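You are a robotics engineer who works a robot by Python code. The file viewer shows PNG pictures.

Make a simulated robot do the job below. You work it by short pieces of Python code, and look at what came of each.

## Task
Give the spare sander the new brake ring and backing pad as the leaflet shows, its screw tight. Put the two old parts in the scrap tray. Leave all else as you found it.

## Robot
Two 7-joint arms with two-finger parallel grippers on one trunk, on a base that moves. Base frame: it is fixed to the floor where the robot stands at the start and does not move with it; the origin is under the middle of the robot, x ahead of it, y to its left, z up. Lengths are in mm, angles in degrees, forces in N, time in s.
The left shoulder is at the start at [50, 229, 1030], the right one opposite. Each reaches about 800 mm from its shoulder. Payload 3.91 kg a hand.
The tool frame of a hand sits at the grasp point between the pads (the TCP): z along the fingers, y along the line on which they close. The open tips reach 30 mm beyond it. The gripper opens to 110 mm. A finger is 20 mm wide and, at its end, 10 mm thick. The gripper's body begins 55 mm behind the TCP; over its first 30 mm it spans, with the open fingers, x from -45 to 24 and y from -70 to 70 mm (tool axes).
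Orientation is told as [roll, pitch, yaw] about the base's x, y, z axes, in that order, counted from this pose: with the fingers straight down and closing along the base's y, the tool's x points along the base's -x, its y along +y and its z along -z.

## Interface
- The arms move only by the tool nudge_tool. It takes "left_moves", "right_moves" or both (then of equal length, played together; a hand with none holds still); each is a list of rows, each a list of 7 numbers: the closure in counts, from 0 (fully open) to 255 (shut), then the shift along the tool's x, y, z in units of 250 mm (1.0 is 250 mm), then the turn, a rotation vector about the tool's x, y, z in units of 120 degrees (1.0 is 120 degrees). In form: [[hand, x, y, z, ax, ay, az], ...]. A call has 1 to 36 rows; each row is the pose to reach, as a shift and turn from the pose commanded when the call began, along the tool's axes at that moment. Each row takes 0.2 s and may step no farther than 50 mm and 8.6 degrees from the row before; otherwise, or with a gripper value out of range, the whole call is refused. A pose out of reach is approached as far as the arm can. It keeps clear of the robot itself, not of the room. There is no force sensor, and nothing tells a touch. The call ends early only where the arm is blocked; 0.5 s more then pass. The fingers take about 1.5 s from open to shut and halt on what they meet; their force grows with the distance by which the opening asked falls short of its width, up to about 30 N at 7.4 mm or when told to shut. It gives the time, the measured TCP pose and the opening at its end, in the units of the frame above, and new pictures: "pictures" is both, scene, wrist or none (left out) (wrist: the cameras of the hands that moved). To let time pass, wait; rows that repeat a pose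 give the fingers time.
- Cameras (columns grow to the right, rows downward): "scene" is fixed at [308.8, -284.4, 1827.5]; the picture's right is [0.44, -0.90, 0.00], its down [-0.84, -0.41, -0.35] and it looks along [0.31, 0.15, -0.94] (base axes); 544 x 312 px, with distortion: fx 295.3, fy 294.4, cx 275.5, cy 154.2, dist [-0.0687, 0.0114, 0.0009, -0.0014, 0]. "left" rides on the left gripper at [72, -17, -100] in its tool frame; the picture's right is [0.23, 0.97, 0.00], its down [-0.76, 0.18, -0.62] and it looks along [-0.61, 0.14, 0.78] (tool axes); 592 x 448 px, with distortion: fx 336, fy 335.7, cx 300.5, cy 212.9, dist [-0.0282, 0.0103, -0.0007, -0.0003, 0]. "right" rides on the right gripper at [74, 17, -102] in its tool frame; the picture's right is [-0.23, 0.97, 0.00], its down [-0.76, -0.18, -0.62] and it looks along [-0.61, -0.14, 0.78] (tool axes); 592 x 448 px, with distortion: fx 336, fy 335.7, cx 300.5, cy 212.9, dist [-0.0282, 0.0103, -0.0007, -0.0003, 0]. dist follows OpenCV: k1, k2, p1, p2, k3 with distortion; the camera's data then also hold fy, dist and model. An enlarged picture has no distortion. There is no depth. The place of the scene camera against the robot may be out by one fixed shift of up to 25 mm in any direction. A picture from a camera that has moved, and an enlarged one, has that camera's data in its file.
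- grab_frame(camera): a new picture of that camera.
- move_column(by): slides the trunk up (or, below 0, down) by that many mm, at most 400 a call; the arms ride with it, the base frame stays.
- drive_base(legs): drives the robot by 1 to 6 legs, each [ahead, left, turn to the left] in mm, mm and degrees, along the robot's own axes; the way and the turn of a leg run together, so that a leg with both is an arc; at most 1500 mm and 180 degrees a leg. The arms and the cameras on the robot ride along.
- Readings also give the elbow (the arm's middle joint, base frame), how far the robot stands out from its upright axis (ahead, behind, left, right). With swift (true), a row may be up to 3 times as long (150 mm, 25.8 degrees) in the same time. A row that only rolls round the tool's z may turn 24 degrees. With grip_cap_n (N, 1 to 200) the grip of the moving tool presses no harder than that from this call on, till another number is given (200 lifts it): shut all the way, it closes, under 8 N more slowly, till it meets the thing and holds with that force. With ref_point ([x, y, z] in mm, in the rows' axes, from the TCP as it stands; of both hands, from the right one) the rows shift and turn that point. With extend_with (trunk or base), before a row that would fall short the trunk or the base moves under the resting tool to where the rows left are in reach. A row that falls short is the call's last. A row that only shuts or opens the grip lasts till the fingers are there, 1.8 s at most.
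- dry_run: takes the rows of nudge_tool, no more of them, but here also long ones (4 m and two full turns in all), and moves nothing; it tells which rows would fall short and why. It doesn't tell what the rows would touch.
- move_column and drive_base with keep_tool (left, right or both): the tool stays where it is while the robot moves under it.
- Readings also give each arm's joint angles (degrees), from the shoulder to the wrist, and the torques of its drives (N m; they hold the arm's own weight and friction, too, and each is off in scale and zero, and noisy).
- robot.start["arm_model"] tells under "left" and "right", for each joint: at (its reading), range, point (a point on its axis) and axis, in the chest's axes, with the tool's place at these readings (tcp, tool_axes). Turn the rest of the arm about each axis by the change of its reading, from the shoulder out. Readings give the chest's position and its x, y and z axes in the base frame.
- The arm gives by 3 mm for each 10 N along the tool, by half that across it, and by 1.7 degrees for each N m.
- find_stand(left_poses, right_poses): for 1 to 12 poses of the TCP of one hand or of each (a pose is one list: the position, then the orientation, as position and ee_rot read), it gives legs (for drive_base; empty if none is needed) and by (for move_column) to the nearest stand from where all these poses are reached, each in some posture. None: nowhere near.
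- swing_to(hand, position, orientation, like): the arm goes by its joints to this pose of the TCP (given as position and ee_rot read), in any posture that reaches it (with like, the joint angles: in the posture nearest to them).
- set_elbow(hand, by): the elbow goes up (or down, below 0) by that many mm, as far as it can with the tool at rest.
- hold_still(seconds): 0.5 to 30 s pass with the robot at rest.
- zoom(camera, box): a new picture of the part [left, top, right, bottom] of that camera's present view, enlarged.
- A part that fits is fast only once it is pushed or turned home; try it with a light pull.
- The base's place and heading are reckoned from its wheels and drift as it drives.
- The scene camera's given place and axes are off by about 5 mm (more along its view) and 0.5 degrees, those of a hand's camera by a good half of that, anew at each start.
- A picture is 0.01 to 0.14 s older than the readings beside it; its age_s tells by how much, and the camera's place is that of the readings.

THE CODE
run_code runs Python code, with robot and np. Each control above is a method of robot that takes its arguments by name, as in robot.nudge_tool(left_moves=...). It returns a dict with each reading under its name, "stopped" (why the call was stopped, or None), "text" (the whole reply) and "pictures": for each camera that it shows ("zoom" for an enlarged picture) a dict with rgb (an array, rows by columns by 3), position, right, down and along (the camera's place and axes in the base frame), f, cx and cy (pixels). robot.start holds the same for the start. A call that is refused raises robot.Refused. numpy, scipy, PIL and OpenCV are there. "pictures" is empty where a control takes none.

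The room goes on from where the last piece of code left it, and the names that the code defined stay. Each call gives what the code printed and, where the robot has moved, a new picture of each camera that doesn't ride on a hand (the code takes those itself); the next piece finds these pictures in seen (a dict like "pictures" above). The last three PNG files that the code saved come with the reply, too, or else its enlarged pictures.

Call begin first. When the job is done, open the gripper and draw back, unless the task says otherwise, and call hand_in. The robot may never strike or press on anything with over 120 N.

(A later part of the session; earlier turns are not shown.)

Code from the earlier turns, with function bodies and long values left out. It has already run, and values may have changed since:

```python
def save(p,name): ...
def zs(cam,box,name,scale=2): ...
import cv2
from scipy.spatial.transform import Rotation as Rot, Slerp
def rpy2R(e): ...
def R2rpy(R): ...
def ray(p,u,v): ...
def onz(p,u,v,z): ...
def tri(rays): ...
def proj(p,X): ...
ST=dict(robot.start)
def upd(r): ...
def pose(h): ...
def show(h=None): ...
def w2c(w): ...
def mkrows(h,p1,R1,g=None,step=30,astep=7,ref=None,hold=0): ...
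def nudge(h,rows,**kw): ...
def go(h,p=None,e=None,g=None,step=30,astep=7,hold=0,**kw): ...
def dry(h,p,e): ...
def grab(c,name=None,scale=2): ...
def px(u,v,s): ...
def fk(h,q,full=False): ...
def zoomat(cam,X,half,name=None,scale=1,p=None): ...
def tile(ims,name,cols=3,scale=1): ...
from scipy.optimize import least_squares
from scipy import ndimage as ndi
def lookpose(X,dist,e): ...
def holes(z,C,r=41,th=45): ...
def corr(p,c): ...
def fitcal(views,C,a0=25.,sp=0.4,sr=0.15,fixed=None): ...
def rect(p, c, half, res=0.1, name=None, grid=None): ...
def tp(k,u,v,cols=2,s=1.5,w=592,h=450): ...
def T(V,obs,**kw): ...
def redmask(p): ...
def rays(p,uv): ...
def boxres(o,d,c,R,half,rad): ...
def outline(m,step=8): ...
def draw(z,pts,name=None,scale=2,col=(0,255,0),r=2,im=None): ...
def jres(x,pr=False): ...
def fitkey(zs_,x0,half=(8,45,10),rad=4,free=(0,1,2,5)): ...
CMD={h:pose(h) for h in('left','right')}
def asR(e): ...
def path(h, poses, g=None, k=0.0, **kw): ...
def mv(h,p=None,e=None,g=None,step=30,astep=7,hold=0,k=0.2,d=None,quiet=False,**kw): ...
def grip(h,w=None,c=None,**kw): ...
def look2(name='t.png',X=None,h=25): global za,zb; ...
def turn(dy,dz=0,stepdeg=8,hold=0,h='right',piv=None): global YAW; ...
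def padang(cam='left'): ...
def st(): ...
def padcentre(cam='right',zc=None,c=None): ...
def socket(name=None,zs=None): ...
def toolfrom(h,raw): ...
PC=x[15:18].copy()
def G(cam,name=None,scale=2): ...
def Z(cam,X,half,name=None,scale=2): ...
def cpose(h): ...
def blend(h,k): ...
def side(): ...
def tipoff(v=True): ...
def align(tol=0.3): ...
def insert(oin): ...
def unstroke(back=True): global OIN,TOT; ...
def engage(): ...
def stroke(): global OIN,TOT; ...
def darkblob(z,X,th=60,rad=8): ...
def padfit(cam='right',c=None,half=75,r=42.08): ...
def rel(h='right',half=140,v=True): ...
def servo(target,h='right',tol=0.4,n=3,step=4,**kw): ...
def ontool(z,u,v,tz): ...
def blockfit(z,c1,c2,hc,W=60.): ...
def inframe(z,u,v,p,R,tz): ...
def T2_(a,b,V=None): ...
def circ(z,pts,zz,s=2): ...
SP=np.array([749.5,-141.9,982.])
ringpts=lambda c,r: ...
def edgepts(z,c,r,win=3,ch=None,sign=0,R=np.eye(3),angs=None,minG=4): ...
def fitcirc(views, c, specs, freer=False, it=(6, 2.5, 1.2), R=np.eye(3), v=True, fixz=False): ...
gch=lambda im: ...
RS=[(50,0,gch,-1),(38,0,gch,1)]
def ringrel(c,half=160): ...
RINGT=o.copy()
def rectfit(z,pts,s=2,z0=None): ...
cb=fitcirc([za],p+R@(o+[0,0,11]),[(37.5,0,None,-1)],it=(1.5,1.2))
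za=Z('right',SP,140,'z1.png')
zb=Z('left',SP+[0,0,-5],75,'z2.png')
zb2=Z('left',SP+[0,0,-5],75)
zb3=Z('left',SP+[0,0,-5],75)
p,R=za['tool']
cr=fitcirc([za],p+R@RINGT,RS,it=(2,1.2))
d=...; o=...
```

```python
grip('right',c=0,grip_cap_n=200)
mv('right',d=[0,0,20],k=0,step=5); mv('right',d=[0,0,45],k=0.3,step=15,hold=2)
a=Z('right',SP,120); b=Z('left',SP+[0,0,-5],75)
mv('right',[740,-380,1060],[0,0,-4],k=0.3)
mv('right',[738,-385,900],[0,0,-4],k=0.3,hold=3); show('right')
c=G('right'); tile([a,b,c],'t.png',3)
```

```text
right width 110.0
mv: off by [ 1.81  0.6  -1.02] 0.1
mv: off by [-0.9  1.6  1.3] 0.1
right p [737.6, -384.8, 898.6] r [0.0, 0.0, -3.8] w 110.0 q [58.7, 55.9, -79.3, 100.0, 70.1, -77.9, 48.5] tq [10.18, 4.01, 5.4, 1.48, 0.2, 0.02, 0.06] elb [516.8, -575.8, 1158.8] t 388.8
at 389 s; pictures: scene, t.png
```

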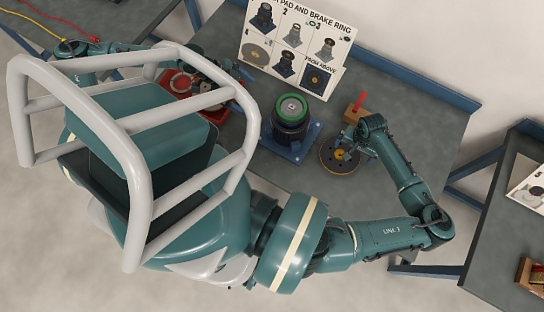

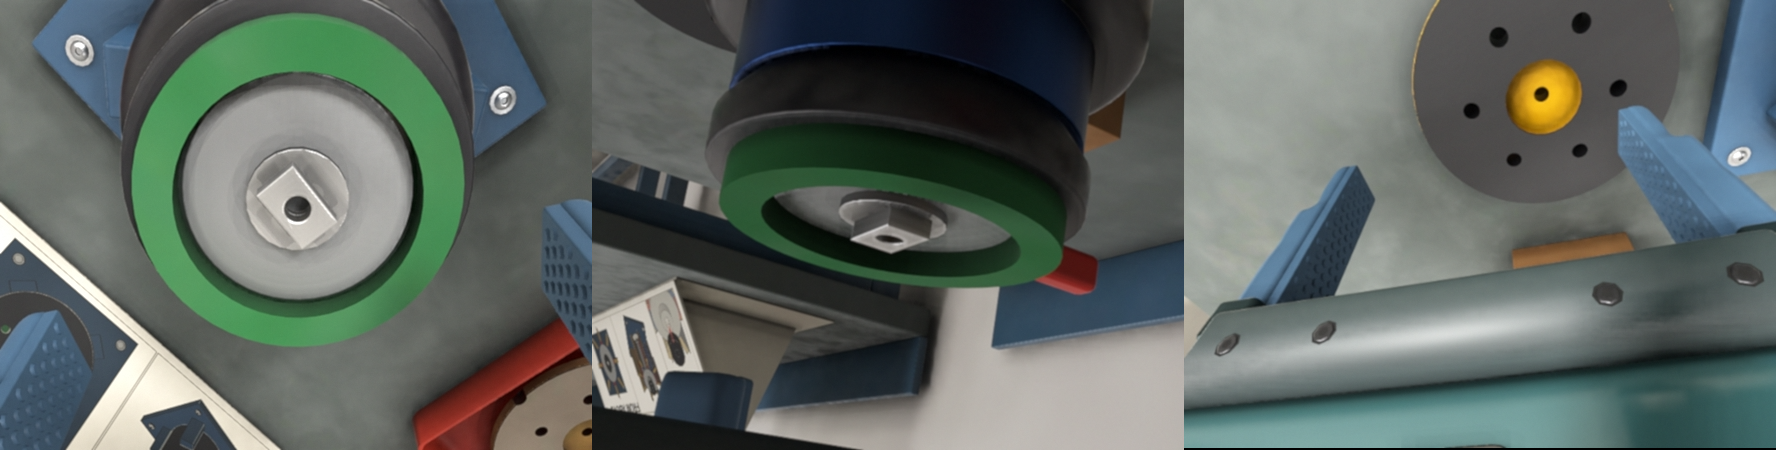

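```python
def holes(z,C,r=42,th=None,tol=9):
    g=cv2.GaussianBlur(z['rgb'].astype(np.float32).mean(2),(0,0),0.7)
    uv=np.vstack([proj(z,ringpts(C,rr)) for rr in (30,54)]); H,W=g.shape
    uv=uv[(uv[:,0]>0)&(uv[:,1]>0)&(uv[:,0]<W-1)&(uv[:,1]<H-1)].astype(int)
    m0=np.median(g[uv[:,1],uv[:,0]]); lab,n=ndi.label(g<0.6*m0); out=[]
    for i,sl in enumerate(ndi.find_objects(lab),1):
        a=(lab[sl]==i).sum()
        if a<60 or a>3500: continue
        c=max(cv2.findContours((lab==i).astype(np.uint8),cv2.RETR_EXTERNAL,cv2.CHAIN_APPROX_NONE)[0],key=len)
        if len(c)<8: continue
        (u,v),(A,B),an=cv2.fitEllipse(c)
        if abs(cv2.contourArea(c)/(np.pi*A*B/4)-1)>0.04 or min(A,B)<0.4*max(A,B): continue
        if c[:,0,1].min()<2 or c[:,0,0].min()<2: continue
        X=onz(z,u,v,C[2]); rr=np.linalg.norm(X[:2]-C[:2])
        if abs(rr-r)<tol: out.append((u,v,np.degrees(np.arctan2(X[1]-C[1],X[0]-C[0])),rr))
    return out
NP=onz(c,1544-1184,96,806); print(NP)
x_,n,sd,z=padfit('right',NP,120); print(x_,n,sd); NP=x_[:3].copy()
draw(z,np.vstack([ringpts(NP,75),ringpts(NP,22)]),'z1.png')
def rel(h='right',half=140,v=True,c=None):
    x,n,sd,z=padfit(h,c=c,half=half); p,R=z['tool']; o=R.T@(x[:3]-p)
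    if v: print(' pad in tool',o,'n',n,'sd',round(sd,2),'ang',round(x[3],1),'rpy',R2rpy(R))
    return o
grip('right',w=70)
```

```text
[ 741.72 -350.83  806.  ]
[ 743.29 -351.56  806.55   22.56] 6 0.058348235171580345
right width 70.0
at 390 s; pictures: scene, z1.png
```

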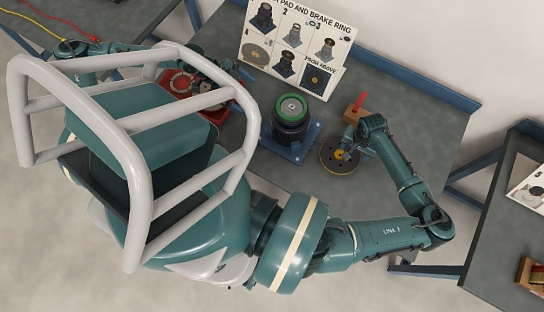

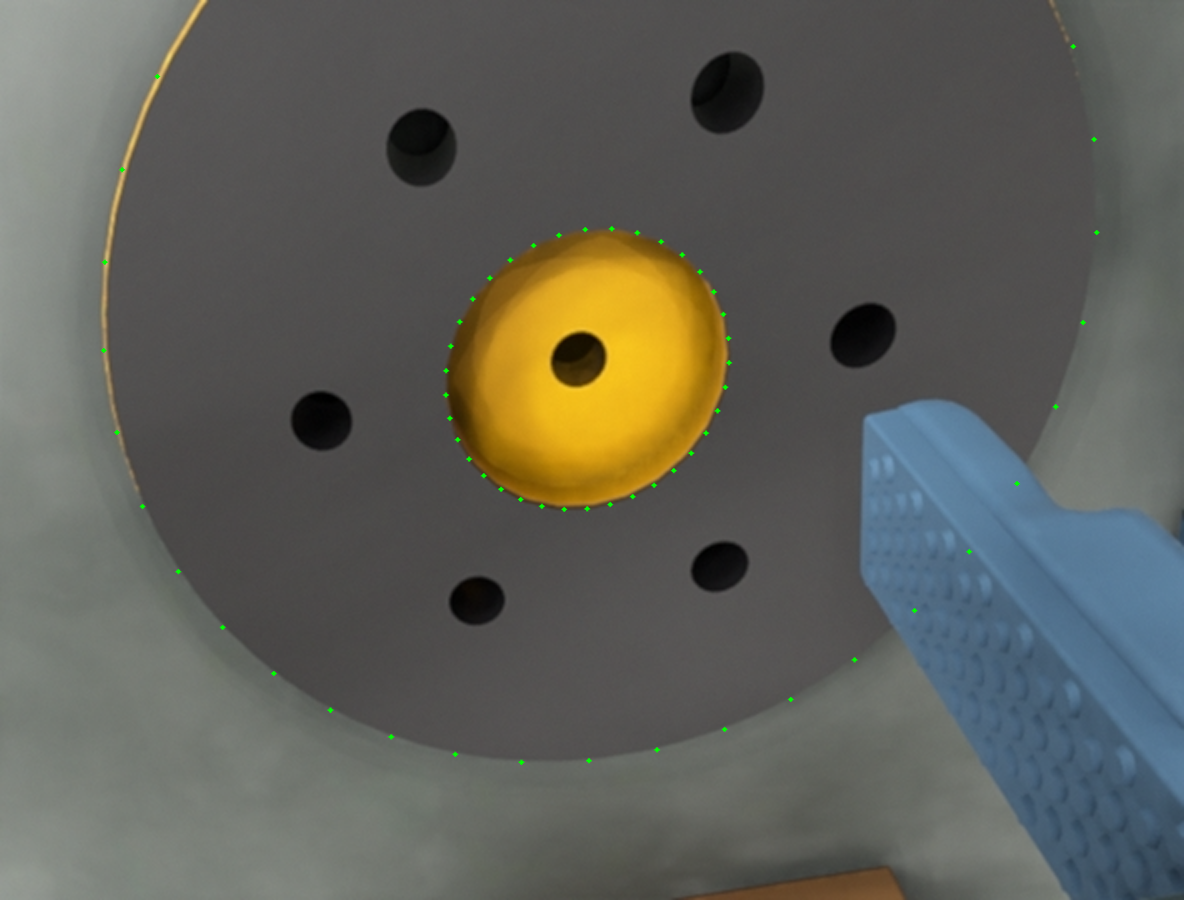

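```python
R=rpy2R([0,0,-7.4]); mv('right',NP-R@[0,47.3,50],R,k=0.3,hold=3,step=15)
o=rel('right',180,c=NP)
if np.linalg.norm(o[:2]-[0,47.3])<5:
    servo([0,47.3,36],'right',n=1,half=180,step=8,tol=0.6,c=NP)
    servo([0,47.3,22.7],'right',n=1,half=180,step=4,c=NP)
show('right'); G('right','r.png')
```

```text
pad in tool [-0.45 47.27 49.5 ] n 5 sd 0.06 ang 22.6 rpy [ 0.02  0.07 -7.18]
 pad in tool [-0.44 47.27 49.5 ] n 5 sd 0.06 ang 22.6 rpy [ 0.02  0.07 -7.18]
 pad in tool [ 0.87 47.08 36.41] n 5 sd 0.09 ang 22.6 rpy [ 0.02  0.1  -7.23]
 pad in tool [ 0.87 47.08 36.41] n 5 sd 0.08 ang 22.6 rpy [ 0.02  0.1  -7.23]
 pad in tool [-0.5  47.79 22.67] n 5 sd 0.1 ang 22.6 rpy [-0.1   0.13 -7.22]
right p [737.0, -399.5, 828.7] r [-0.1, 0.1, -7.1] w 70.0 q [52.6, 52.8, -81.9, 90.6, 66.6, -68.7, 48.1] tq [9.71, 4.64, 5.11, 1.64, 0.16, 0.0, 0.01] elb [514.0, -565.0, 1136.0] t 393.9
at 394 s; pictures: scene, r.png
```

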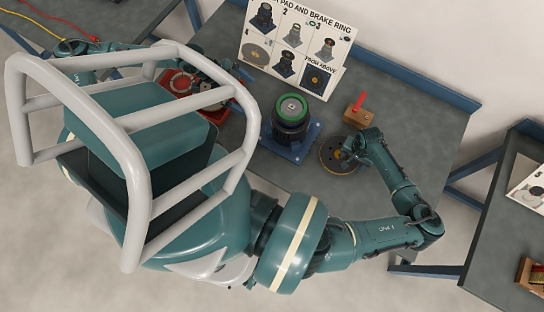

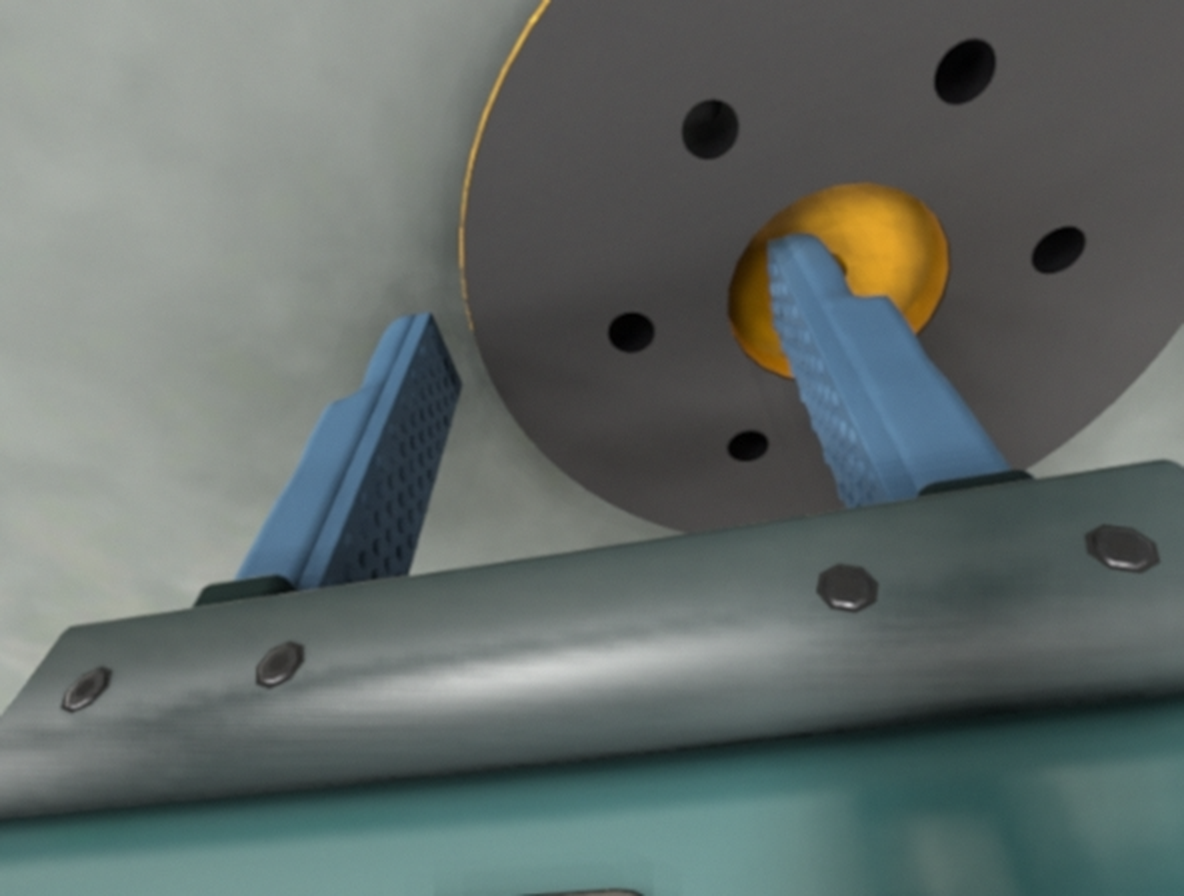

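```python
grip('right',w=58); grip('right',c=255); upd(robot.hold_still(seconds=0.5)); o=rel('right',180,c=NP)
mv('right',d=[0,0,15],k=0,step=5); mv('right',[738,-405,1120],k=0.4,step=22,hold=2)
p,R=cpose('right'); PADT=rel('right',180,c=p+R@o)
mv('left',[715,5,1090],[0,-48,-75],k=0.3)
Rt=Rot.from_euler('x',55,degrees=True).as_matrix()@rpy2R([0,0,-7.4])
tgt=np.array([748,-235,1095])-Rt@PADT; print(dry('right',tgt,R2rpy(Rt)))
mv('right',tgt,Rt,step=15,astep=5,k=0.3,hold=3); show('right')
b=Z('left',[748,-220,1082],80,'z1.png')
```

```text
right width 58.2
right width 54.7
 pad in tool [-0.26 47.52 22.7 ] n 6 sd 0.05 ang 22.8 rpy [-0.01  0.06 -7.32]
mv: off by [2.6 0.8 0.5] 0.3
 pad in tool [-0.22 47.49 22.64] n 5 sd 0.08 ang 22.8 rpy [-0.08  0.13 -7.42]
mv: off by [-1.6 -2.   0.8] 0.3
every row is in reach
mv: off by [ 1.84  1.34 -1.63] 0.4
right p [743.5, -279.2, 1067.8] r [55.0, 6.2, -4.5] w 54.4 q [52.5, 61.6, -56.5, 102.8, 121.4, -63.3, 32.9] tq [10.32, 4.91, 6.48, 1.35, 0.98, 0.45, 0.08] elb [488.7, -595.5, 1165.7] t 404.0
at 404 s; pictures: scene, z1.png
```

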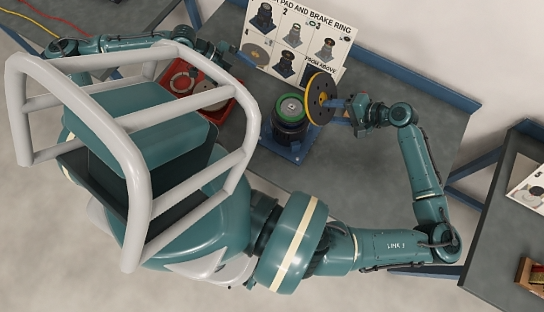

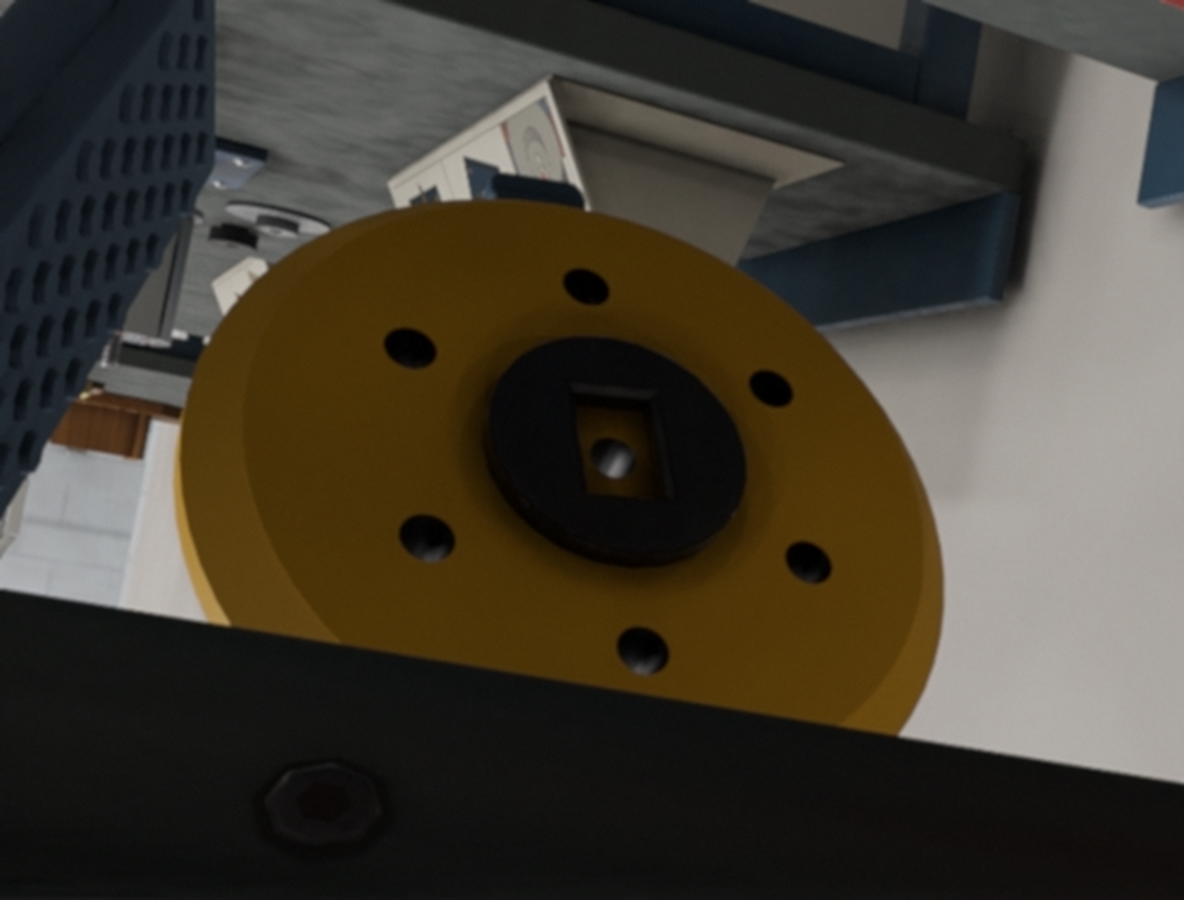

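```python
pl,Rl_=cpose('right')
P=np.array([inframe(b,*px(*h,2),pl,Rl_,22.7+25) for h in [(569,382),(656,390),(675,501),(585,493)]]); print(P.mean(0),np.linalg.norm(P-np.roll(P,1,0),axis=1),np.degrees(np.arctan2(*(P[2]+P[3]-P[1]-P[0])[1::-1])))
P=np.array([inframe(b,*px(*h,2),pl,Rl_,22.7+20) for h in [(586,287),(643,650)]]); print(np.degrees(np.arctan2(*(P[1]-P[0])[1::-1])))
R=rpy2R([0,0,-4.2]); AX=np.array([748.7,-143.2])
mv('right',np.r_[AX-[0,30],1090]-R@PADT,R,step=15,astep=5,k=0.4)
mv('left',[700,0,1050],[0,-42,-70],k=0.3)
mv('right',np.r_[AX,1003.2+38]-R@PADT,R,step=12,k=0.4,hold=3); show('right')
zb=Z('left',SP+[0,0,25],95,'z1.png')
```

```text
[-2.7  45.55 47.7 ] [25.69 17.59 26.24 17.51] 89.56831055860971
89.72541986838728
right p [745.6, -190.1, 1062.9] r [-0.2, 0.0, -4.3] w 54.4 q [82.2, 29.3, -80.9, 101.0, 84.2, -96.5, 75.4] tq [13.12, 0.61, 6.3, -0.04, 0.22, 0.08, 0.02] elb [631.9, -465.0, 1217.4] t 409.4
at 409 s; pictures: scene, z1.png
```

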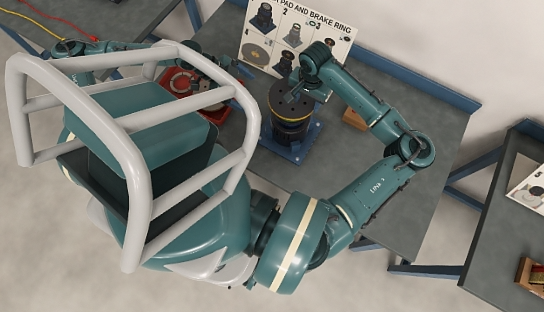

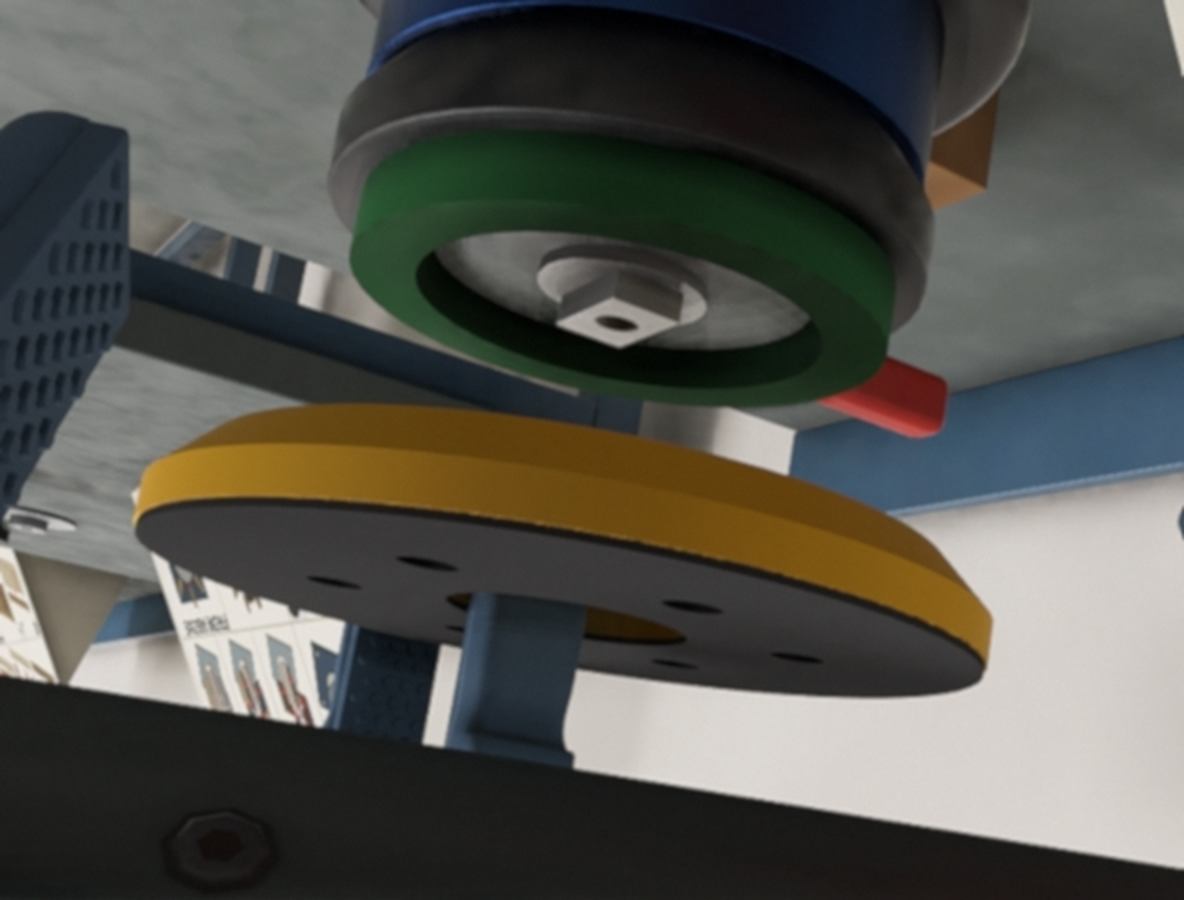

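```python
def lateral(z,L,Rr,S,s=2,r=75.):
    o,d1=ray(z,*px(*L,s)); _,d2=ray(z,*px(*Rr,s)); _,d3=ray(z,*px(*S,s))
    a1,a2,a3=[np.arctan2(d[1],d[0]) for d in(d1,d2,d3)]; am=(a1+a2)/2; D=r/np.sin(abs(a1-a2)/2)
    Ds=np.linalg.norm(SP[:2]-o[:2]); n=np.array([-np.sin(am),np.cos(am)])
    print('az',np.degrees(am),'pad dist',D,'axis dist',Ds,'spindle minus pad along n',(a3-am)*Ds,'n',n); return n,(a3-am)*Ds
m1=lateral(zb,(137,497),(991,640),(617,322))
print(dry('left',[622,-55,1045],[0,-42,-35]))
mv('left',[655,-15,1048],[0,-42,-52],k=0.3); mv('left',[622,-55,1045],[0,-42,-35],k=0.3,hold=3); show('left')
zb2=Z('left',SP+[0,0,25],95,'z1.png'); rel('right',180,c=np.r_[AX,1041])
```

```text
az -66.9976581975619 pad dist 281.24947813499267 axis dist 282.376728321853 spindle minus pad along n -0.26528183387918536 n [0.92 0.39]
left hand would fall short: row 4, 5 (row 4: joint 4 at its end (1 is at the shoulder); short by 5.0 mm and 2.0 degrees; the last pose is in reach with the trunk moved by -200.0 mm; with extend_with the robot looks for a place from which the rows are in reach)
mv: off by [ 1.2 -1.4  1.3] 0.2
mv: off by [24.4 24.4  1.2] 11.6
left p [646.4, -30.6, 1046.2] r [0.2, -42.0, -46.7] w 110.1 q [66.1, 52.9, -82.6, 143.9, 41.7, -64.2, 48.3] tq [10.3, 1.77, 4.29, 1.76, -0.31, 0.43, -0.05] elb [534.1, 364.6, 1170.7] t 411.2
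 pad in tool [ 0.   47.44 22.6 ] n 5 sd 0.13 ang 25.9 rpy [-0.12 -0.02 -4.34]
at 411 s; pictures: scene, z1.png
```

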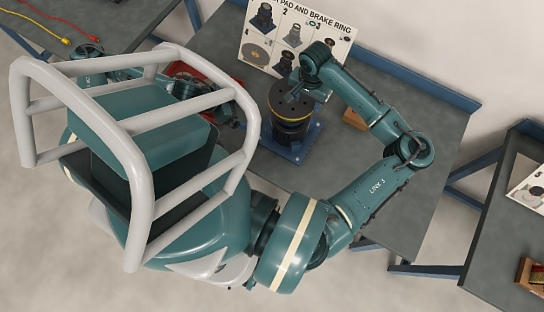

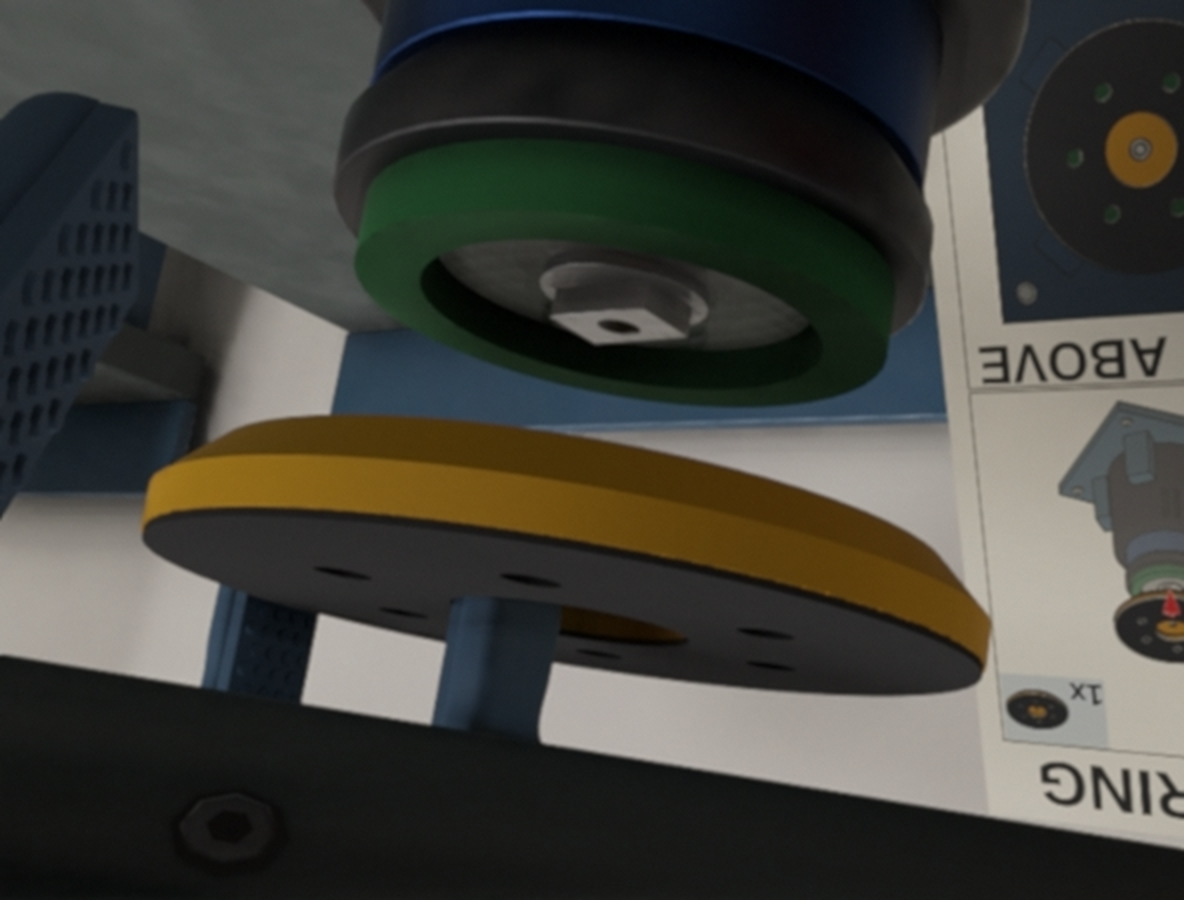

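```python
m2=lateral(zb2,(145,508),(989,642),(619,326))
print(ST['text'][:300])
CMD['left']=cpose('left')
mv('left',[700,5,1050],[0,-42,-72],k=0.5); show('left')
print(dry('left',[790,0,1048],[0,-42,-106]))
mv('left',[790,0,1048],[0,-42,-106],k=0.4,hold=3); show('left')
zb3=Z('left',SP+[0,0,25],95,'z1.png')
```

```text
az -43.51385703969076 pad dist 285.6226592808047 axis dist 286.86226028585446 spindle minus pad along n -0.40316688908615517 n [0.69 0.73]
t: 411.2
left_position: [646.4, -30.6, 1046.2]
left_ee_rot: [0.2, -42.0, -46.7]
left_gripper_width: 110.1
left_joint angles: [66.1, 52.9, -82.6, 143.9, 41.7, -64.2, 48.3]
left_joint torques: [10.3, 1.77, 4.29, 1.76, -0.31, 0.43, -0.05]
left_elbow: [534.1, 364.6, 1170.7]
left hand out of reach, appro
mv: off by [ 0.5 -1.7 -2.1] 0.4
left p [700.5, 3.3, 1047.9] r [-0.5, -42.0, -71.6] w 110.1 q [73.4, 60.0, -83.6, 124.6, 86.4, -46.5, -11.1] tq [10.29, 1.46, 4.85, 1.05, 0.02, 0.48, 0.0] elb [513.1, 383.2, 1206.6] t 412.6
every row is in reach
left p [789.7, -1.1, 1048.2] r [-0.2, -41.7, -106.0] w 110.1 q [75.5, 39.5, -78.7, 84.0, 117.1, -73.3, -68.8] tq [16.39, 1.27, 5.16, 1.29, 0.41, 0.3, -0.02] elb [593.8, 309.6, 1192.0] t 414.4
at 414 s; pictures: scene, z1.png
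```

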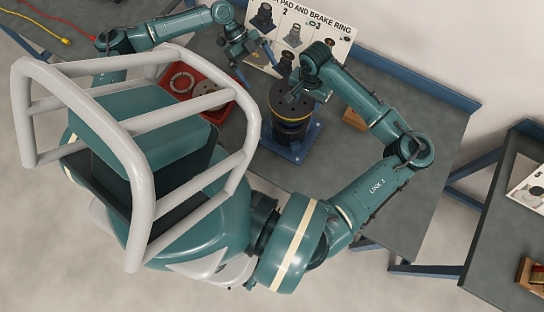

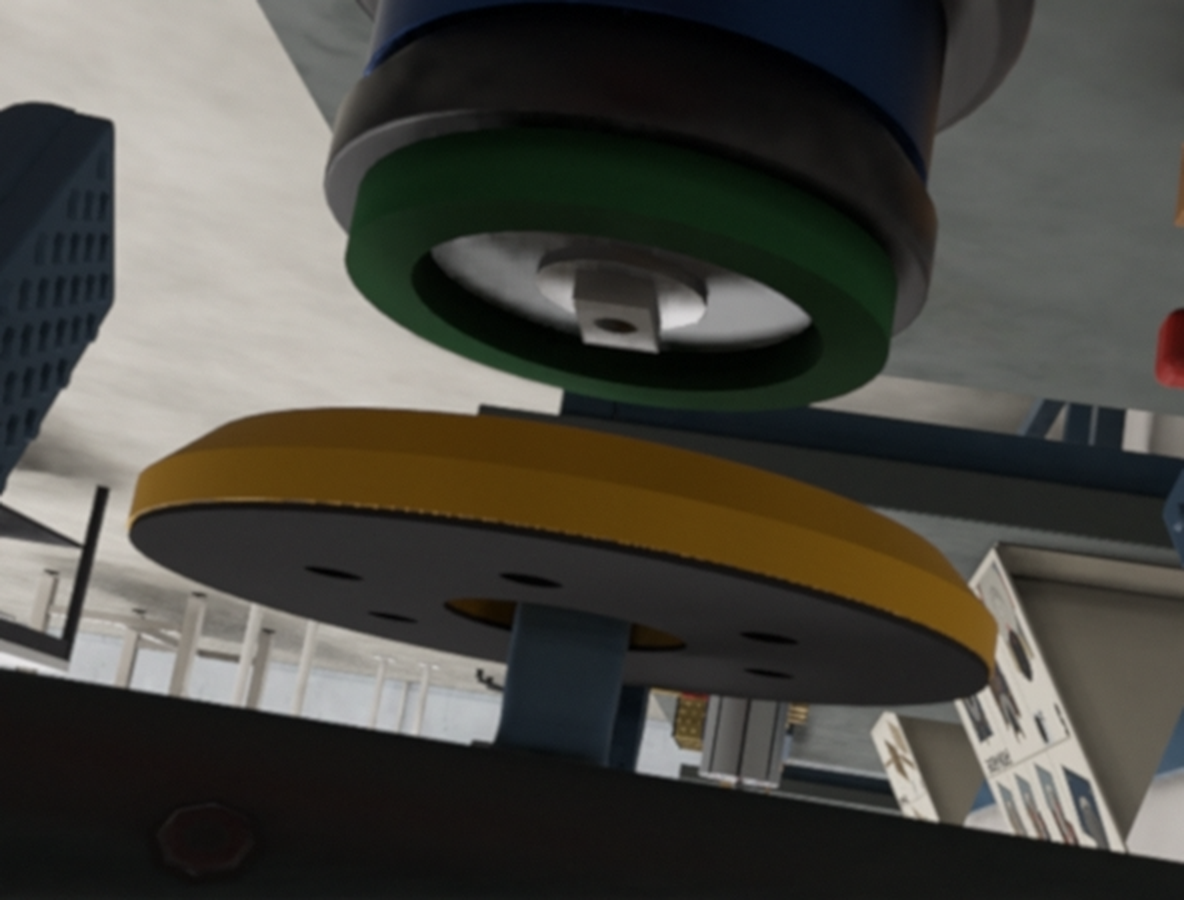

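```python
m3=lateral(zb3,(132,502),(995,648),(615,325))
A=np.array([m[0] for m in (m1,m2,m3)]); d=np.linalg.lstsq(A,[m[1] for m in (m1,m2,m3)],rcond=None)[0]; print(d)
d=np.clip(d,-1,1)
mv('right',d=np.r_[d,-28],k=0,step=6,hold=3,quiet=True)
def rep(h='right'):
    p,R=cpose(h); print('cmd',CMD[h][0],'cam',p,'rd',ST[h+'_position'],ST[h+'_ee_rot'],ST[h+'_joint torques'])
rep(); a=Z('left',SP+[0,0,8],95); t0=ST['right_joint torques'][0]
for i in range(7):
    mv('right',d=[0,0,-1.8],k=0,hold=3,quiet=True); rep()
    if ST['right_joint torques'][0]<t0-2.0: break
b=Z('left',SP+[0,0,8],95); tile([a,b],'t.png',2,1.5)
x_,n,sd,z=padfit('right',half=180); print(x_,n,sd)
```

```text
az -102.52658613155171 pad dist 277.9398391866477 axis dist 277.6809961991366 spindle minus pad along n -0.6067385969817836 n [ 0.98 -0.22]
[-0.52  0.1 ]
cmd [ 744.73 -190.05 1035.76] cam [ 743.99 -190.28 1035.94] rd [745.9, -188.6, 1034.6] [-0.2, 0.0, -4.3] [13.15, 0.72, 6.47, 0.4, 0.16, 0.08, 0.07]
cmd [ 744.73 -190.05 1033.96] cam [ 745.39 -190.75 1033.78] rd [745.4, -188.9, 1033.0] [-0.2, 0.0, -4.3] [12.99, 0.47, 6.44, 0.22, 0.17, 0.09, 0.03]
cmd [ 744.73 -190.05 1032.16] cam [ 744.86 -190.5  1032.4 ] rd [745.3, -188.6, 1032.2] [-0.2, 0.0, -4.3] [12.9, 0.45, 6.32, 0.14, 0.19, 0.07, 0.04]
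cmd [ 744.73 -190.05 1030.36] cam [ 745.41 -190.52 1029.27] rd [745.9, -188.8, 1029.2] [-0.2, 0.0, -4.3] [12.84, 0.16, 6.2, 0.19, 0.19, 0.07, 0.01]
cmd [ 744.73 -190.05 1028.56] cam [ 745.25 -190.28 1028.76] rd [744.9, -190.8, 1028.2] [-0.2, -0.1, -4.3] [12.99, 0.46, 6.45, 0.4, 0.32, 0.05, 0.02]
cmd [ 744.73 -190.05 1026.76] cam [ 744.22 -190.74 1026.34] rd [745.7, -190.5, 1026.5] [-0.2, 0.0, -4.3] [13.03, -0.03, 6.28, 0.41, 0.18, 0.09, 0.07]
cmd [ 744.73 -190.05 1024.96] cam [ 745.43 -188.94 1026.25] rd [745.3, -189.7, 1025.3] [0.1, -0.2, -4.3] [11.2, 0.38, 5.49, 0.53, 0.25, 0.25, 0.07]
cmd [ 744.73 -190.05 1023.16] cam [ 744.06 -190.14 1026.68] rd [745.2, -189.9, 1025.1] [0.3, -0.2, -4.3] [9.87, 0.03, 3.93, -0.04, 0.15, 0.3, 0.08]
[ 747.51 -142.69 1004.47   25.9 ] 5 0.16025477399556498
at 422 s; pictures: scene, t.png
```

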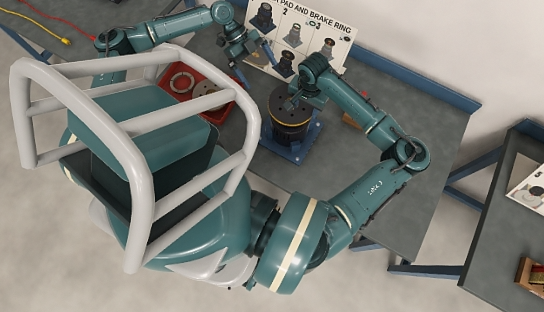

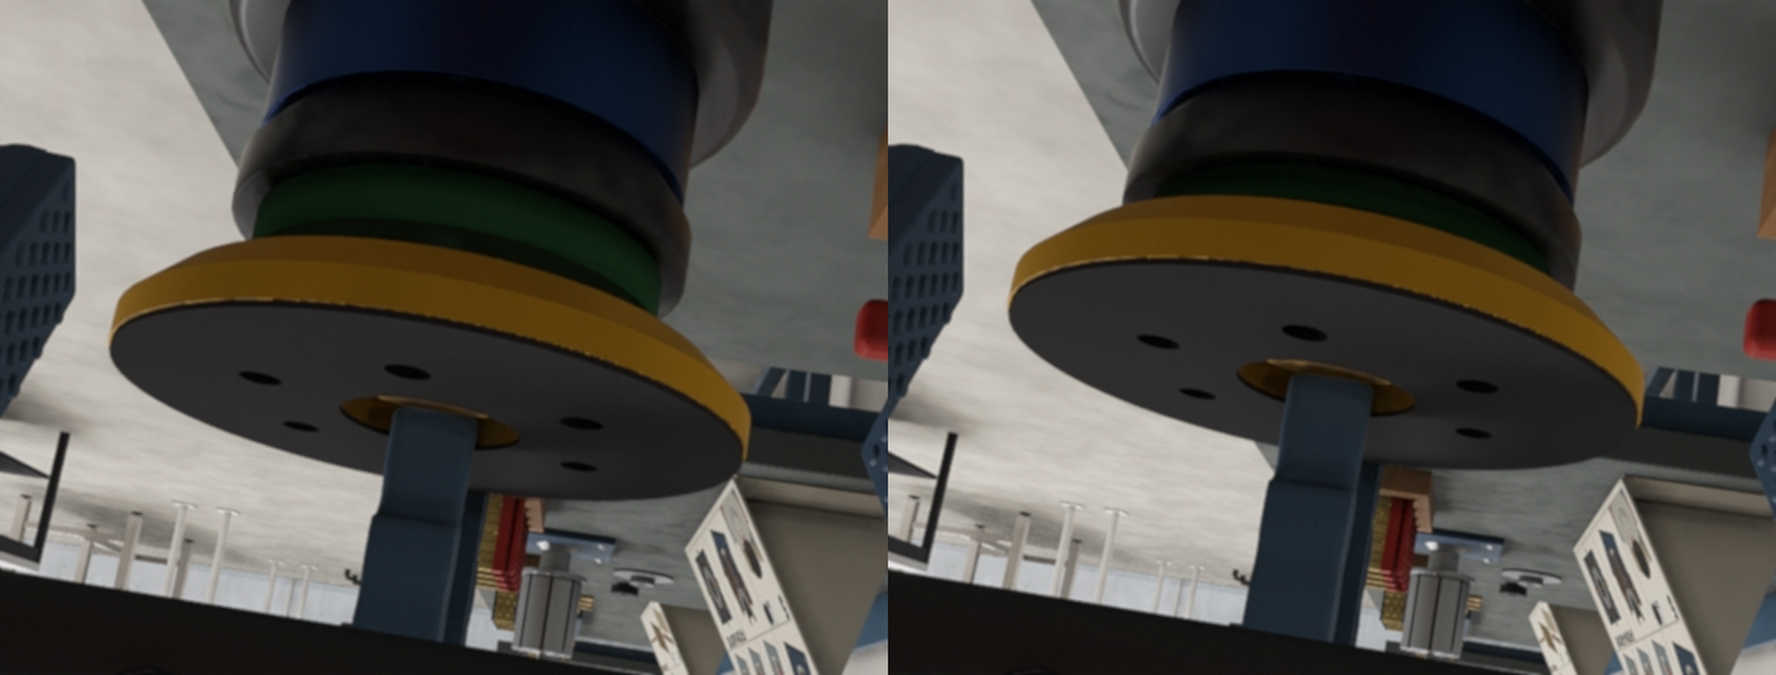

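```python
mv('right',d=[0,0,2.2],k=0,hold=2,quiet=True); grip('right',w=66)
mv('right',d=[0,0,15],k=0,step=4); mv('right',d=[0,0,50],k=0.3,step=15); grip('right',c=0)
mv('left',[700,-15,1045],[0,-42,-68],k=0.3)
res_=[]
for e,dist in [([0,0,0],95),([0,18,30],90),([0,0,86],95)]:
    mv('right',lookpose(PC,dist,e),e,k=0.3,hold=3); x_,n,sd,z=padfit('right',half=100); print(x_,n,sd); res_.append(z)
    if e[1]: res_.append(Z('right',PC-[0,0,9],25))
tile(res_,'t.png',2,1.4)
```

```text
right width 65.6
right width 110.1
mv: off by [-2.  -2.1 -0.7] 0.4
[ 748.66 -142.22 1005.29   26.06] 6 0.27372661000846316
mv: off by [ 0.4   1.93 -1.27] 0.3
[ 748.58 -141.59 1002.21   25.84] 6 0.25059455491047566
[ 748.02 -142.94 1003.02   25.84] 6 0.1961888162378966
at 434 s; pictures: scene, t.png
```

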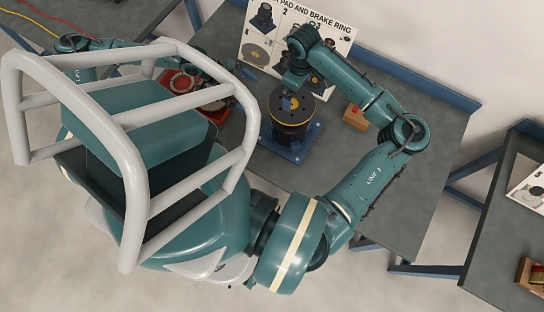

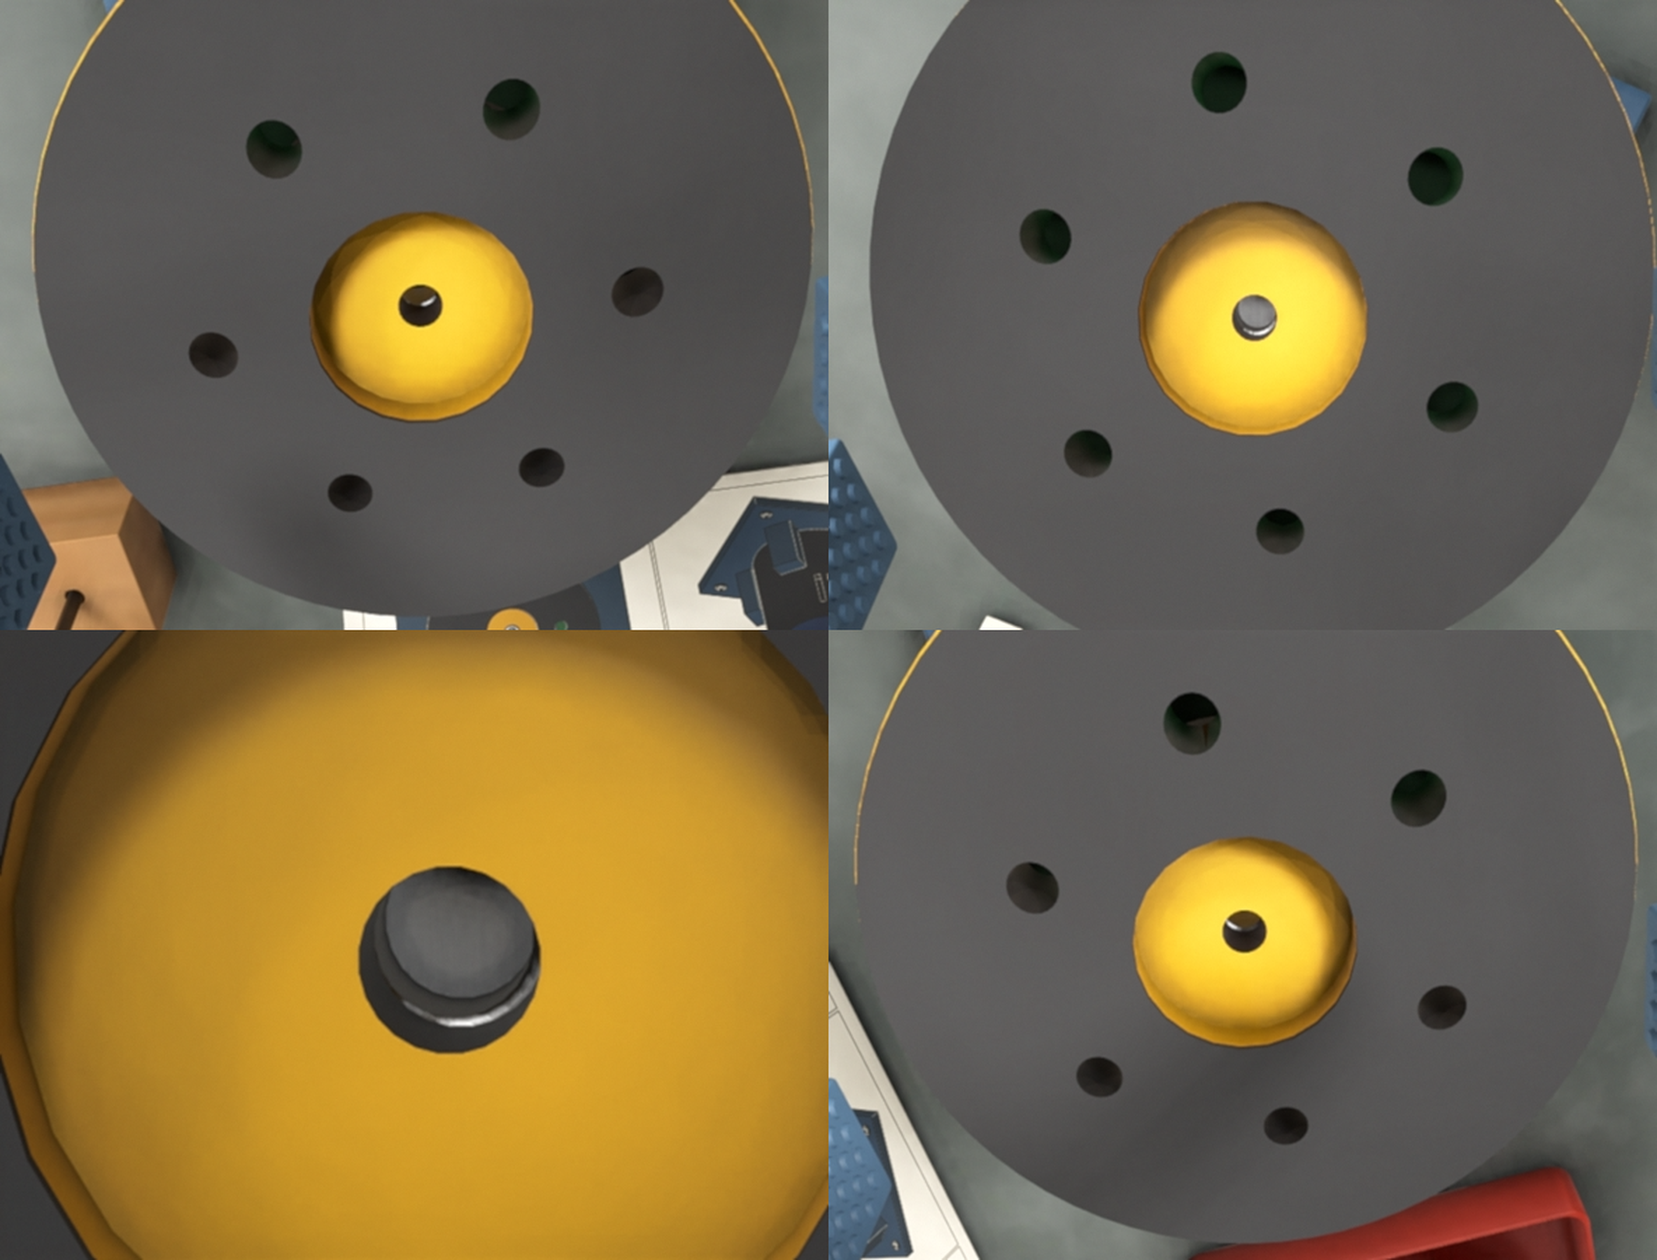

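```python
import inspect
def holes(z,C,r=42,th=None,tol=9):
    g=cv2.GaussianBlur(z['rgb'].astype(np.float32).mean(2),(0,0),0.7)
    uv=np.vstack([proj(z,ringpts(C,rr)) for rr in (30,54)]); H,W=g.shape
    uv=uv[(uv[:,0]>0)&(uv[:,1]>0)&(uv[:,0]<W-1)&(uv[:,1]<H-1)].astype(int)
    m0=np.median(g[uv[:,1],uv[:,0]]); out=[]
    for fr in (0.78,0.7,0.6):
        lab,n=ndi.label(g<fr*m0)
        for i,sl in enumerate(ndi.find_objects(lab),1):
            a=(lab[sl]==i).sum()
            if a<60 or a>3500: continue
            c=max(cv2.findContours((lab==i).astype(np.uint8),cv2.RETR_EXTERNAL,cv2.CHAIN_APPROX_NONE)[0],key=len)
            if len(c)<8: continue
            (u,v),(A,B),an=cv2.fitEllipse(c)
            if abs(cv2.contourArea(c)/(np.pi*A*B/4)-1)>0.03 or min(A,B)<0.4*max(A,B): continue
            if c[:,0,1].min()<2 or c[:,0,0].min()<2 or any(np.hypot(u-q[0],v-q[1])<15 for q in out): continue
            X=onz(z,u,v,C[2]); rr=np.linalg.norm(X[:2]-C[:2])
            if abs(rr-r)<tol: out.append((u,v,np.degrees(np.arctan2(X[1]-C[1],X[0]-C[0])),rr))
    return out
print(padfit('right',half=100)[:3])
mv('right',[880,-392,1080],[0,0,86],k=0.3); grip('right',w=24)
mv('right',[911.5,-390,950],[0,0,86],k=0.4)
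mv('right',[911.5,-385.8,880],[0,0,86],k=0.3,step=12,hold=3); show('right')
z=Z('right',[911.6,-392,829.6],80,'z1.png')
```

```text
(array([ 748.09, -142.86, 1002.98,   25.85]), 6, np.float64(0.11343814941044468))
right width 23.7
mv: off by [ 1.9 -0.6 -0.5] 0.3
right p [913.4, -386.4, 879.5] r [-0.1, 0.3, 86.1] w 23.7 q [68.2, 22.0, -79.6, 34.2, 76.5, -74.5, -73.5] tq [15.94, 1.89, 2.96, 0.71, 0.08, -0.03, 0.08] elb [627.0, -428.3, 1154.5] t 441.4
at 441 s; pictures: scene, z1.png
```

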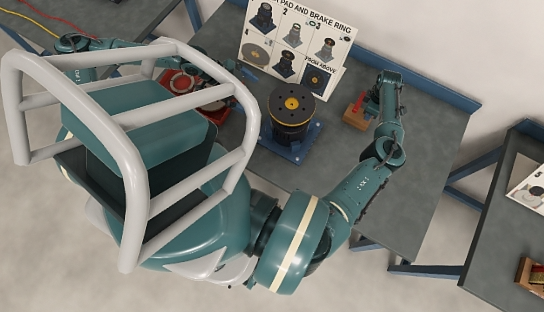

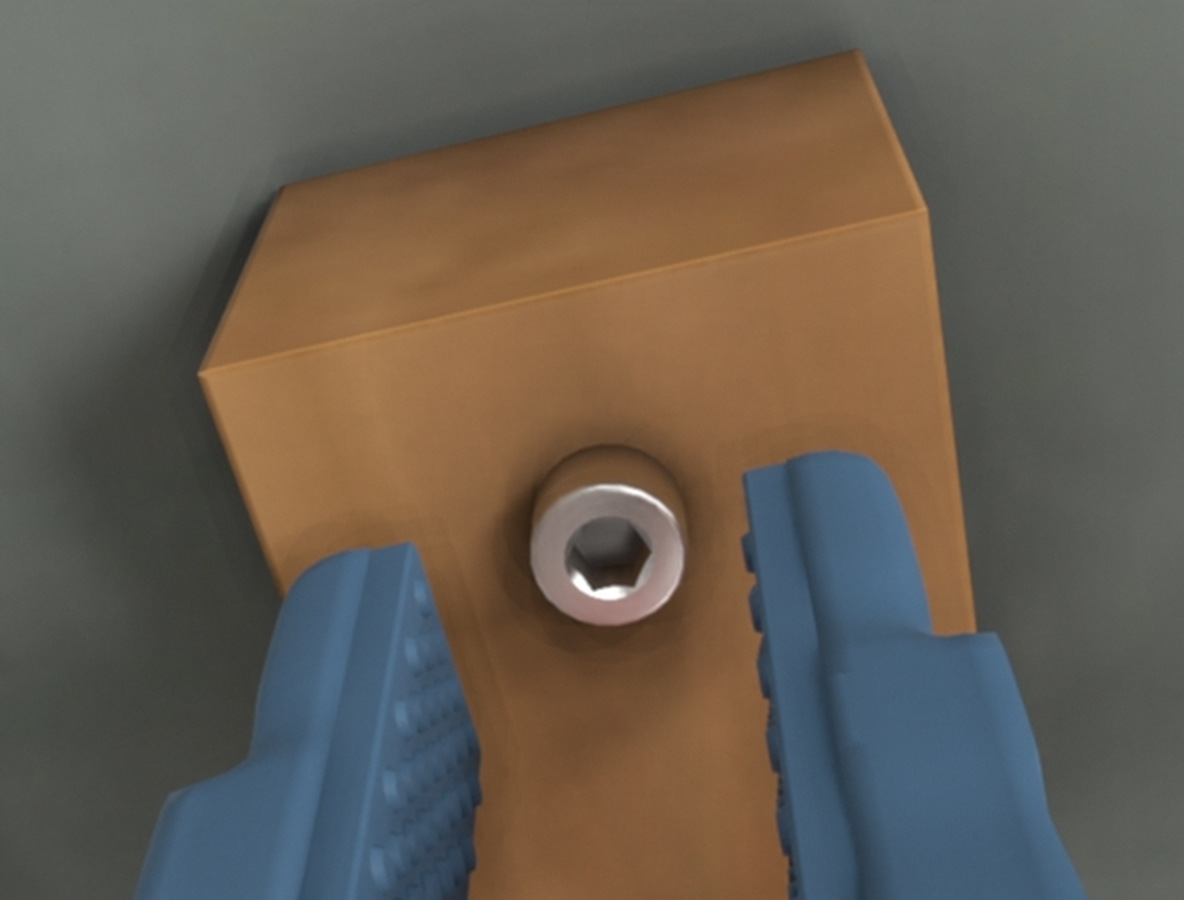

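```python
o=blockfit(z,px(198,375,2),px(928,208,2),px(609,520,2))
hd=ontool(z,*px(607,556,2),o[2]-8); print(hd)
mv('right',d=CMD['right'][1]@np.array([hd[0]-0.2,hd[1],o[2]-31.0]),k=0,step=4,hold=3,quiet=True); rep()
z=Z('right',[911.6,-392,829.6],80,'z1.png')
```

```text
z 830.7518264289594 hole [ 911.81 -386.02  830.75] in tool [-0.93  0.19 48.91]
[-0.17  0.17 40.91]
cmd [ 911.49 -385.72  861.99] cam [ 911.04 -384.25  862.36] rd [911.8, -384.0, 861.6] [-0.1, 0.3, 86.1] [15.43, 1.76, 2.71, 0.54, 0.1, 0.0, 0.04]
at 443 s; pictures: scene, z1.png
```

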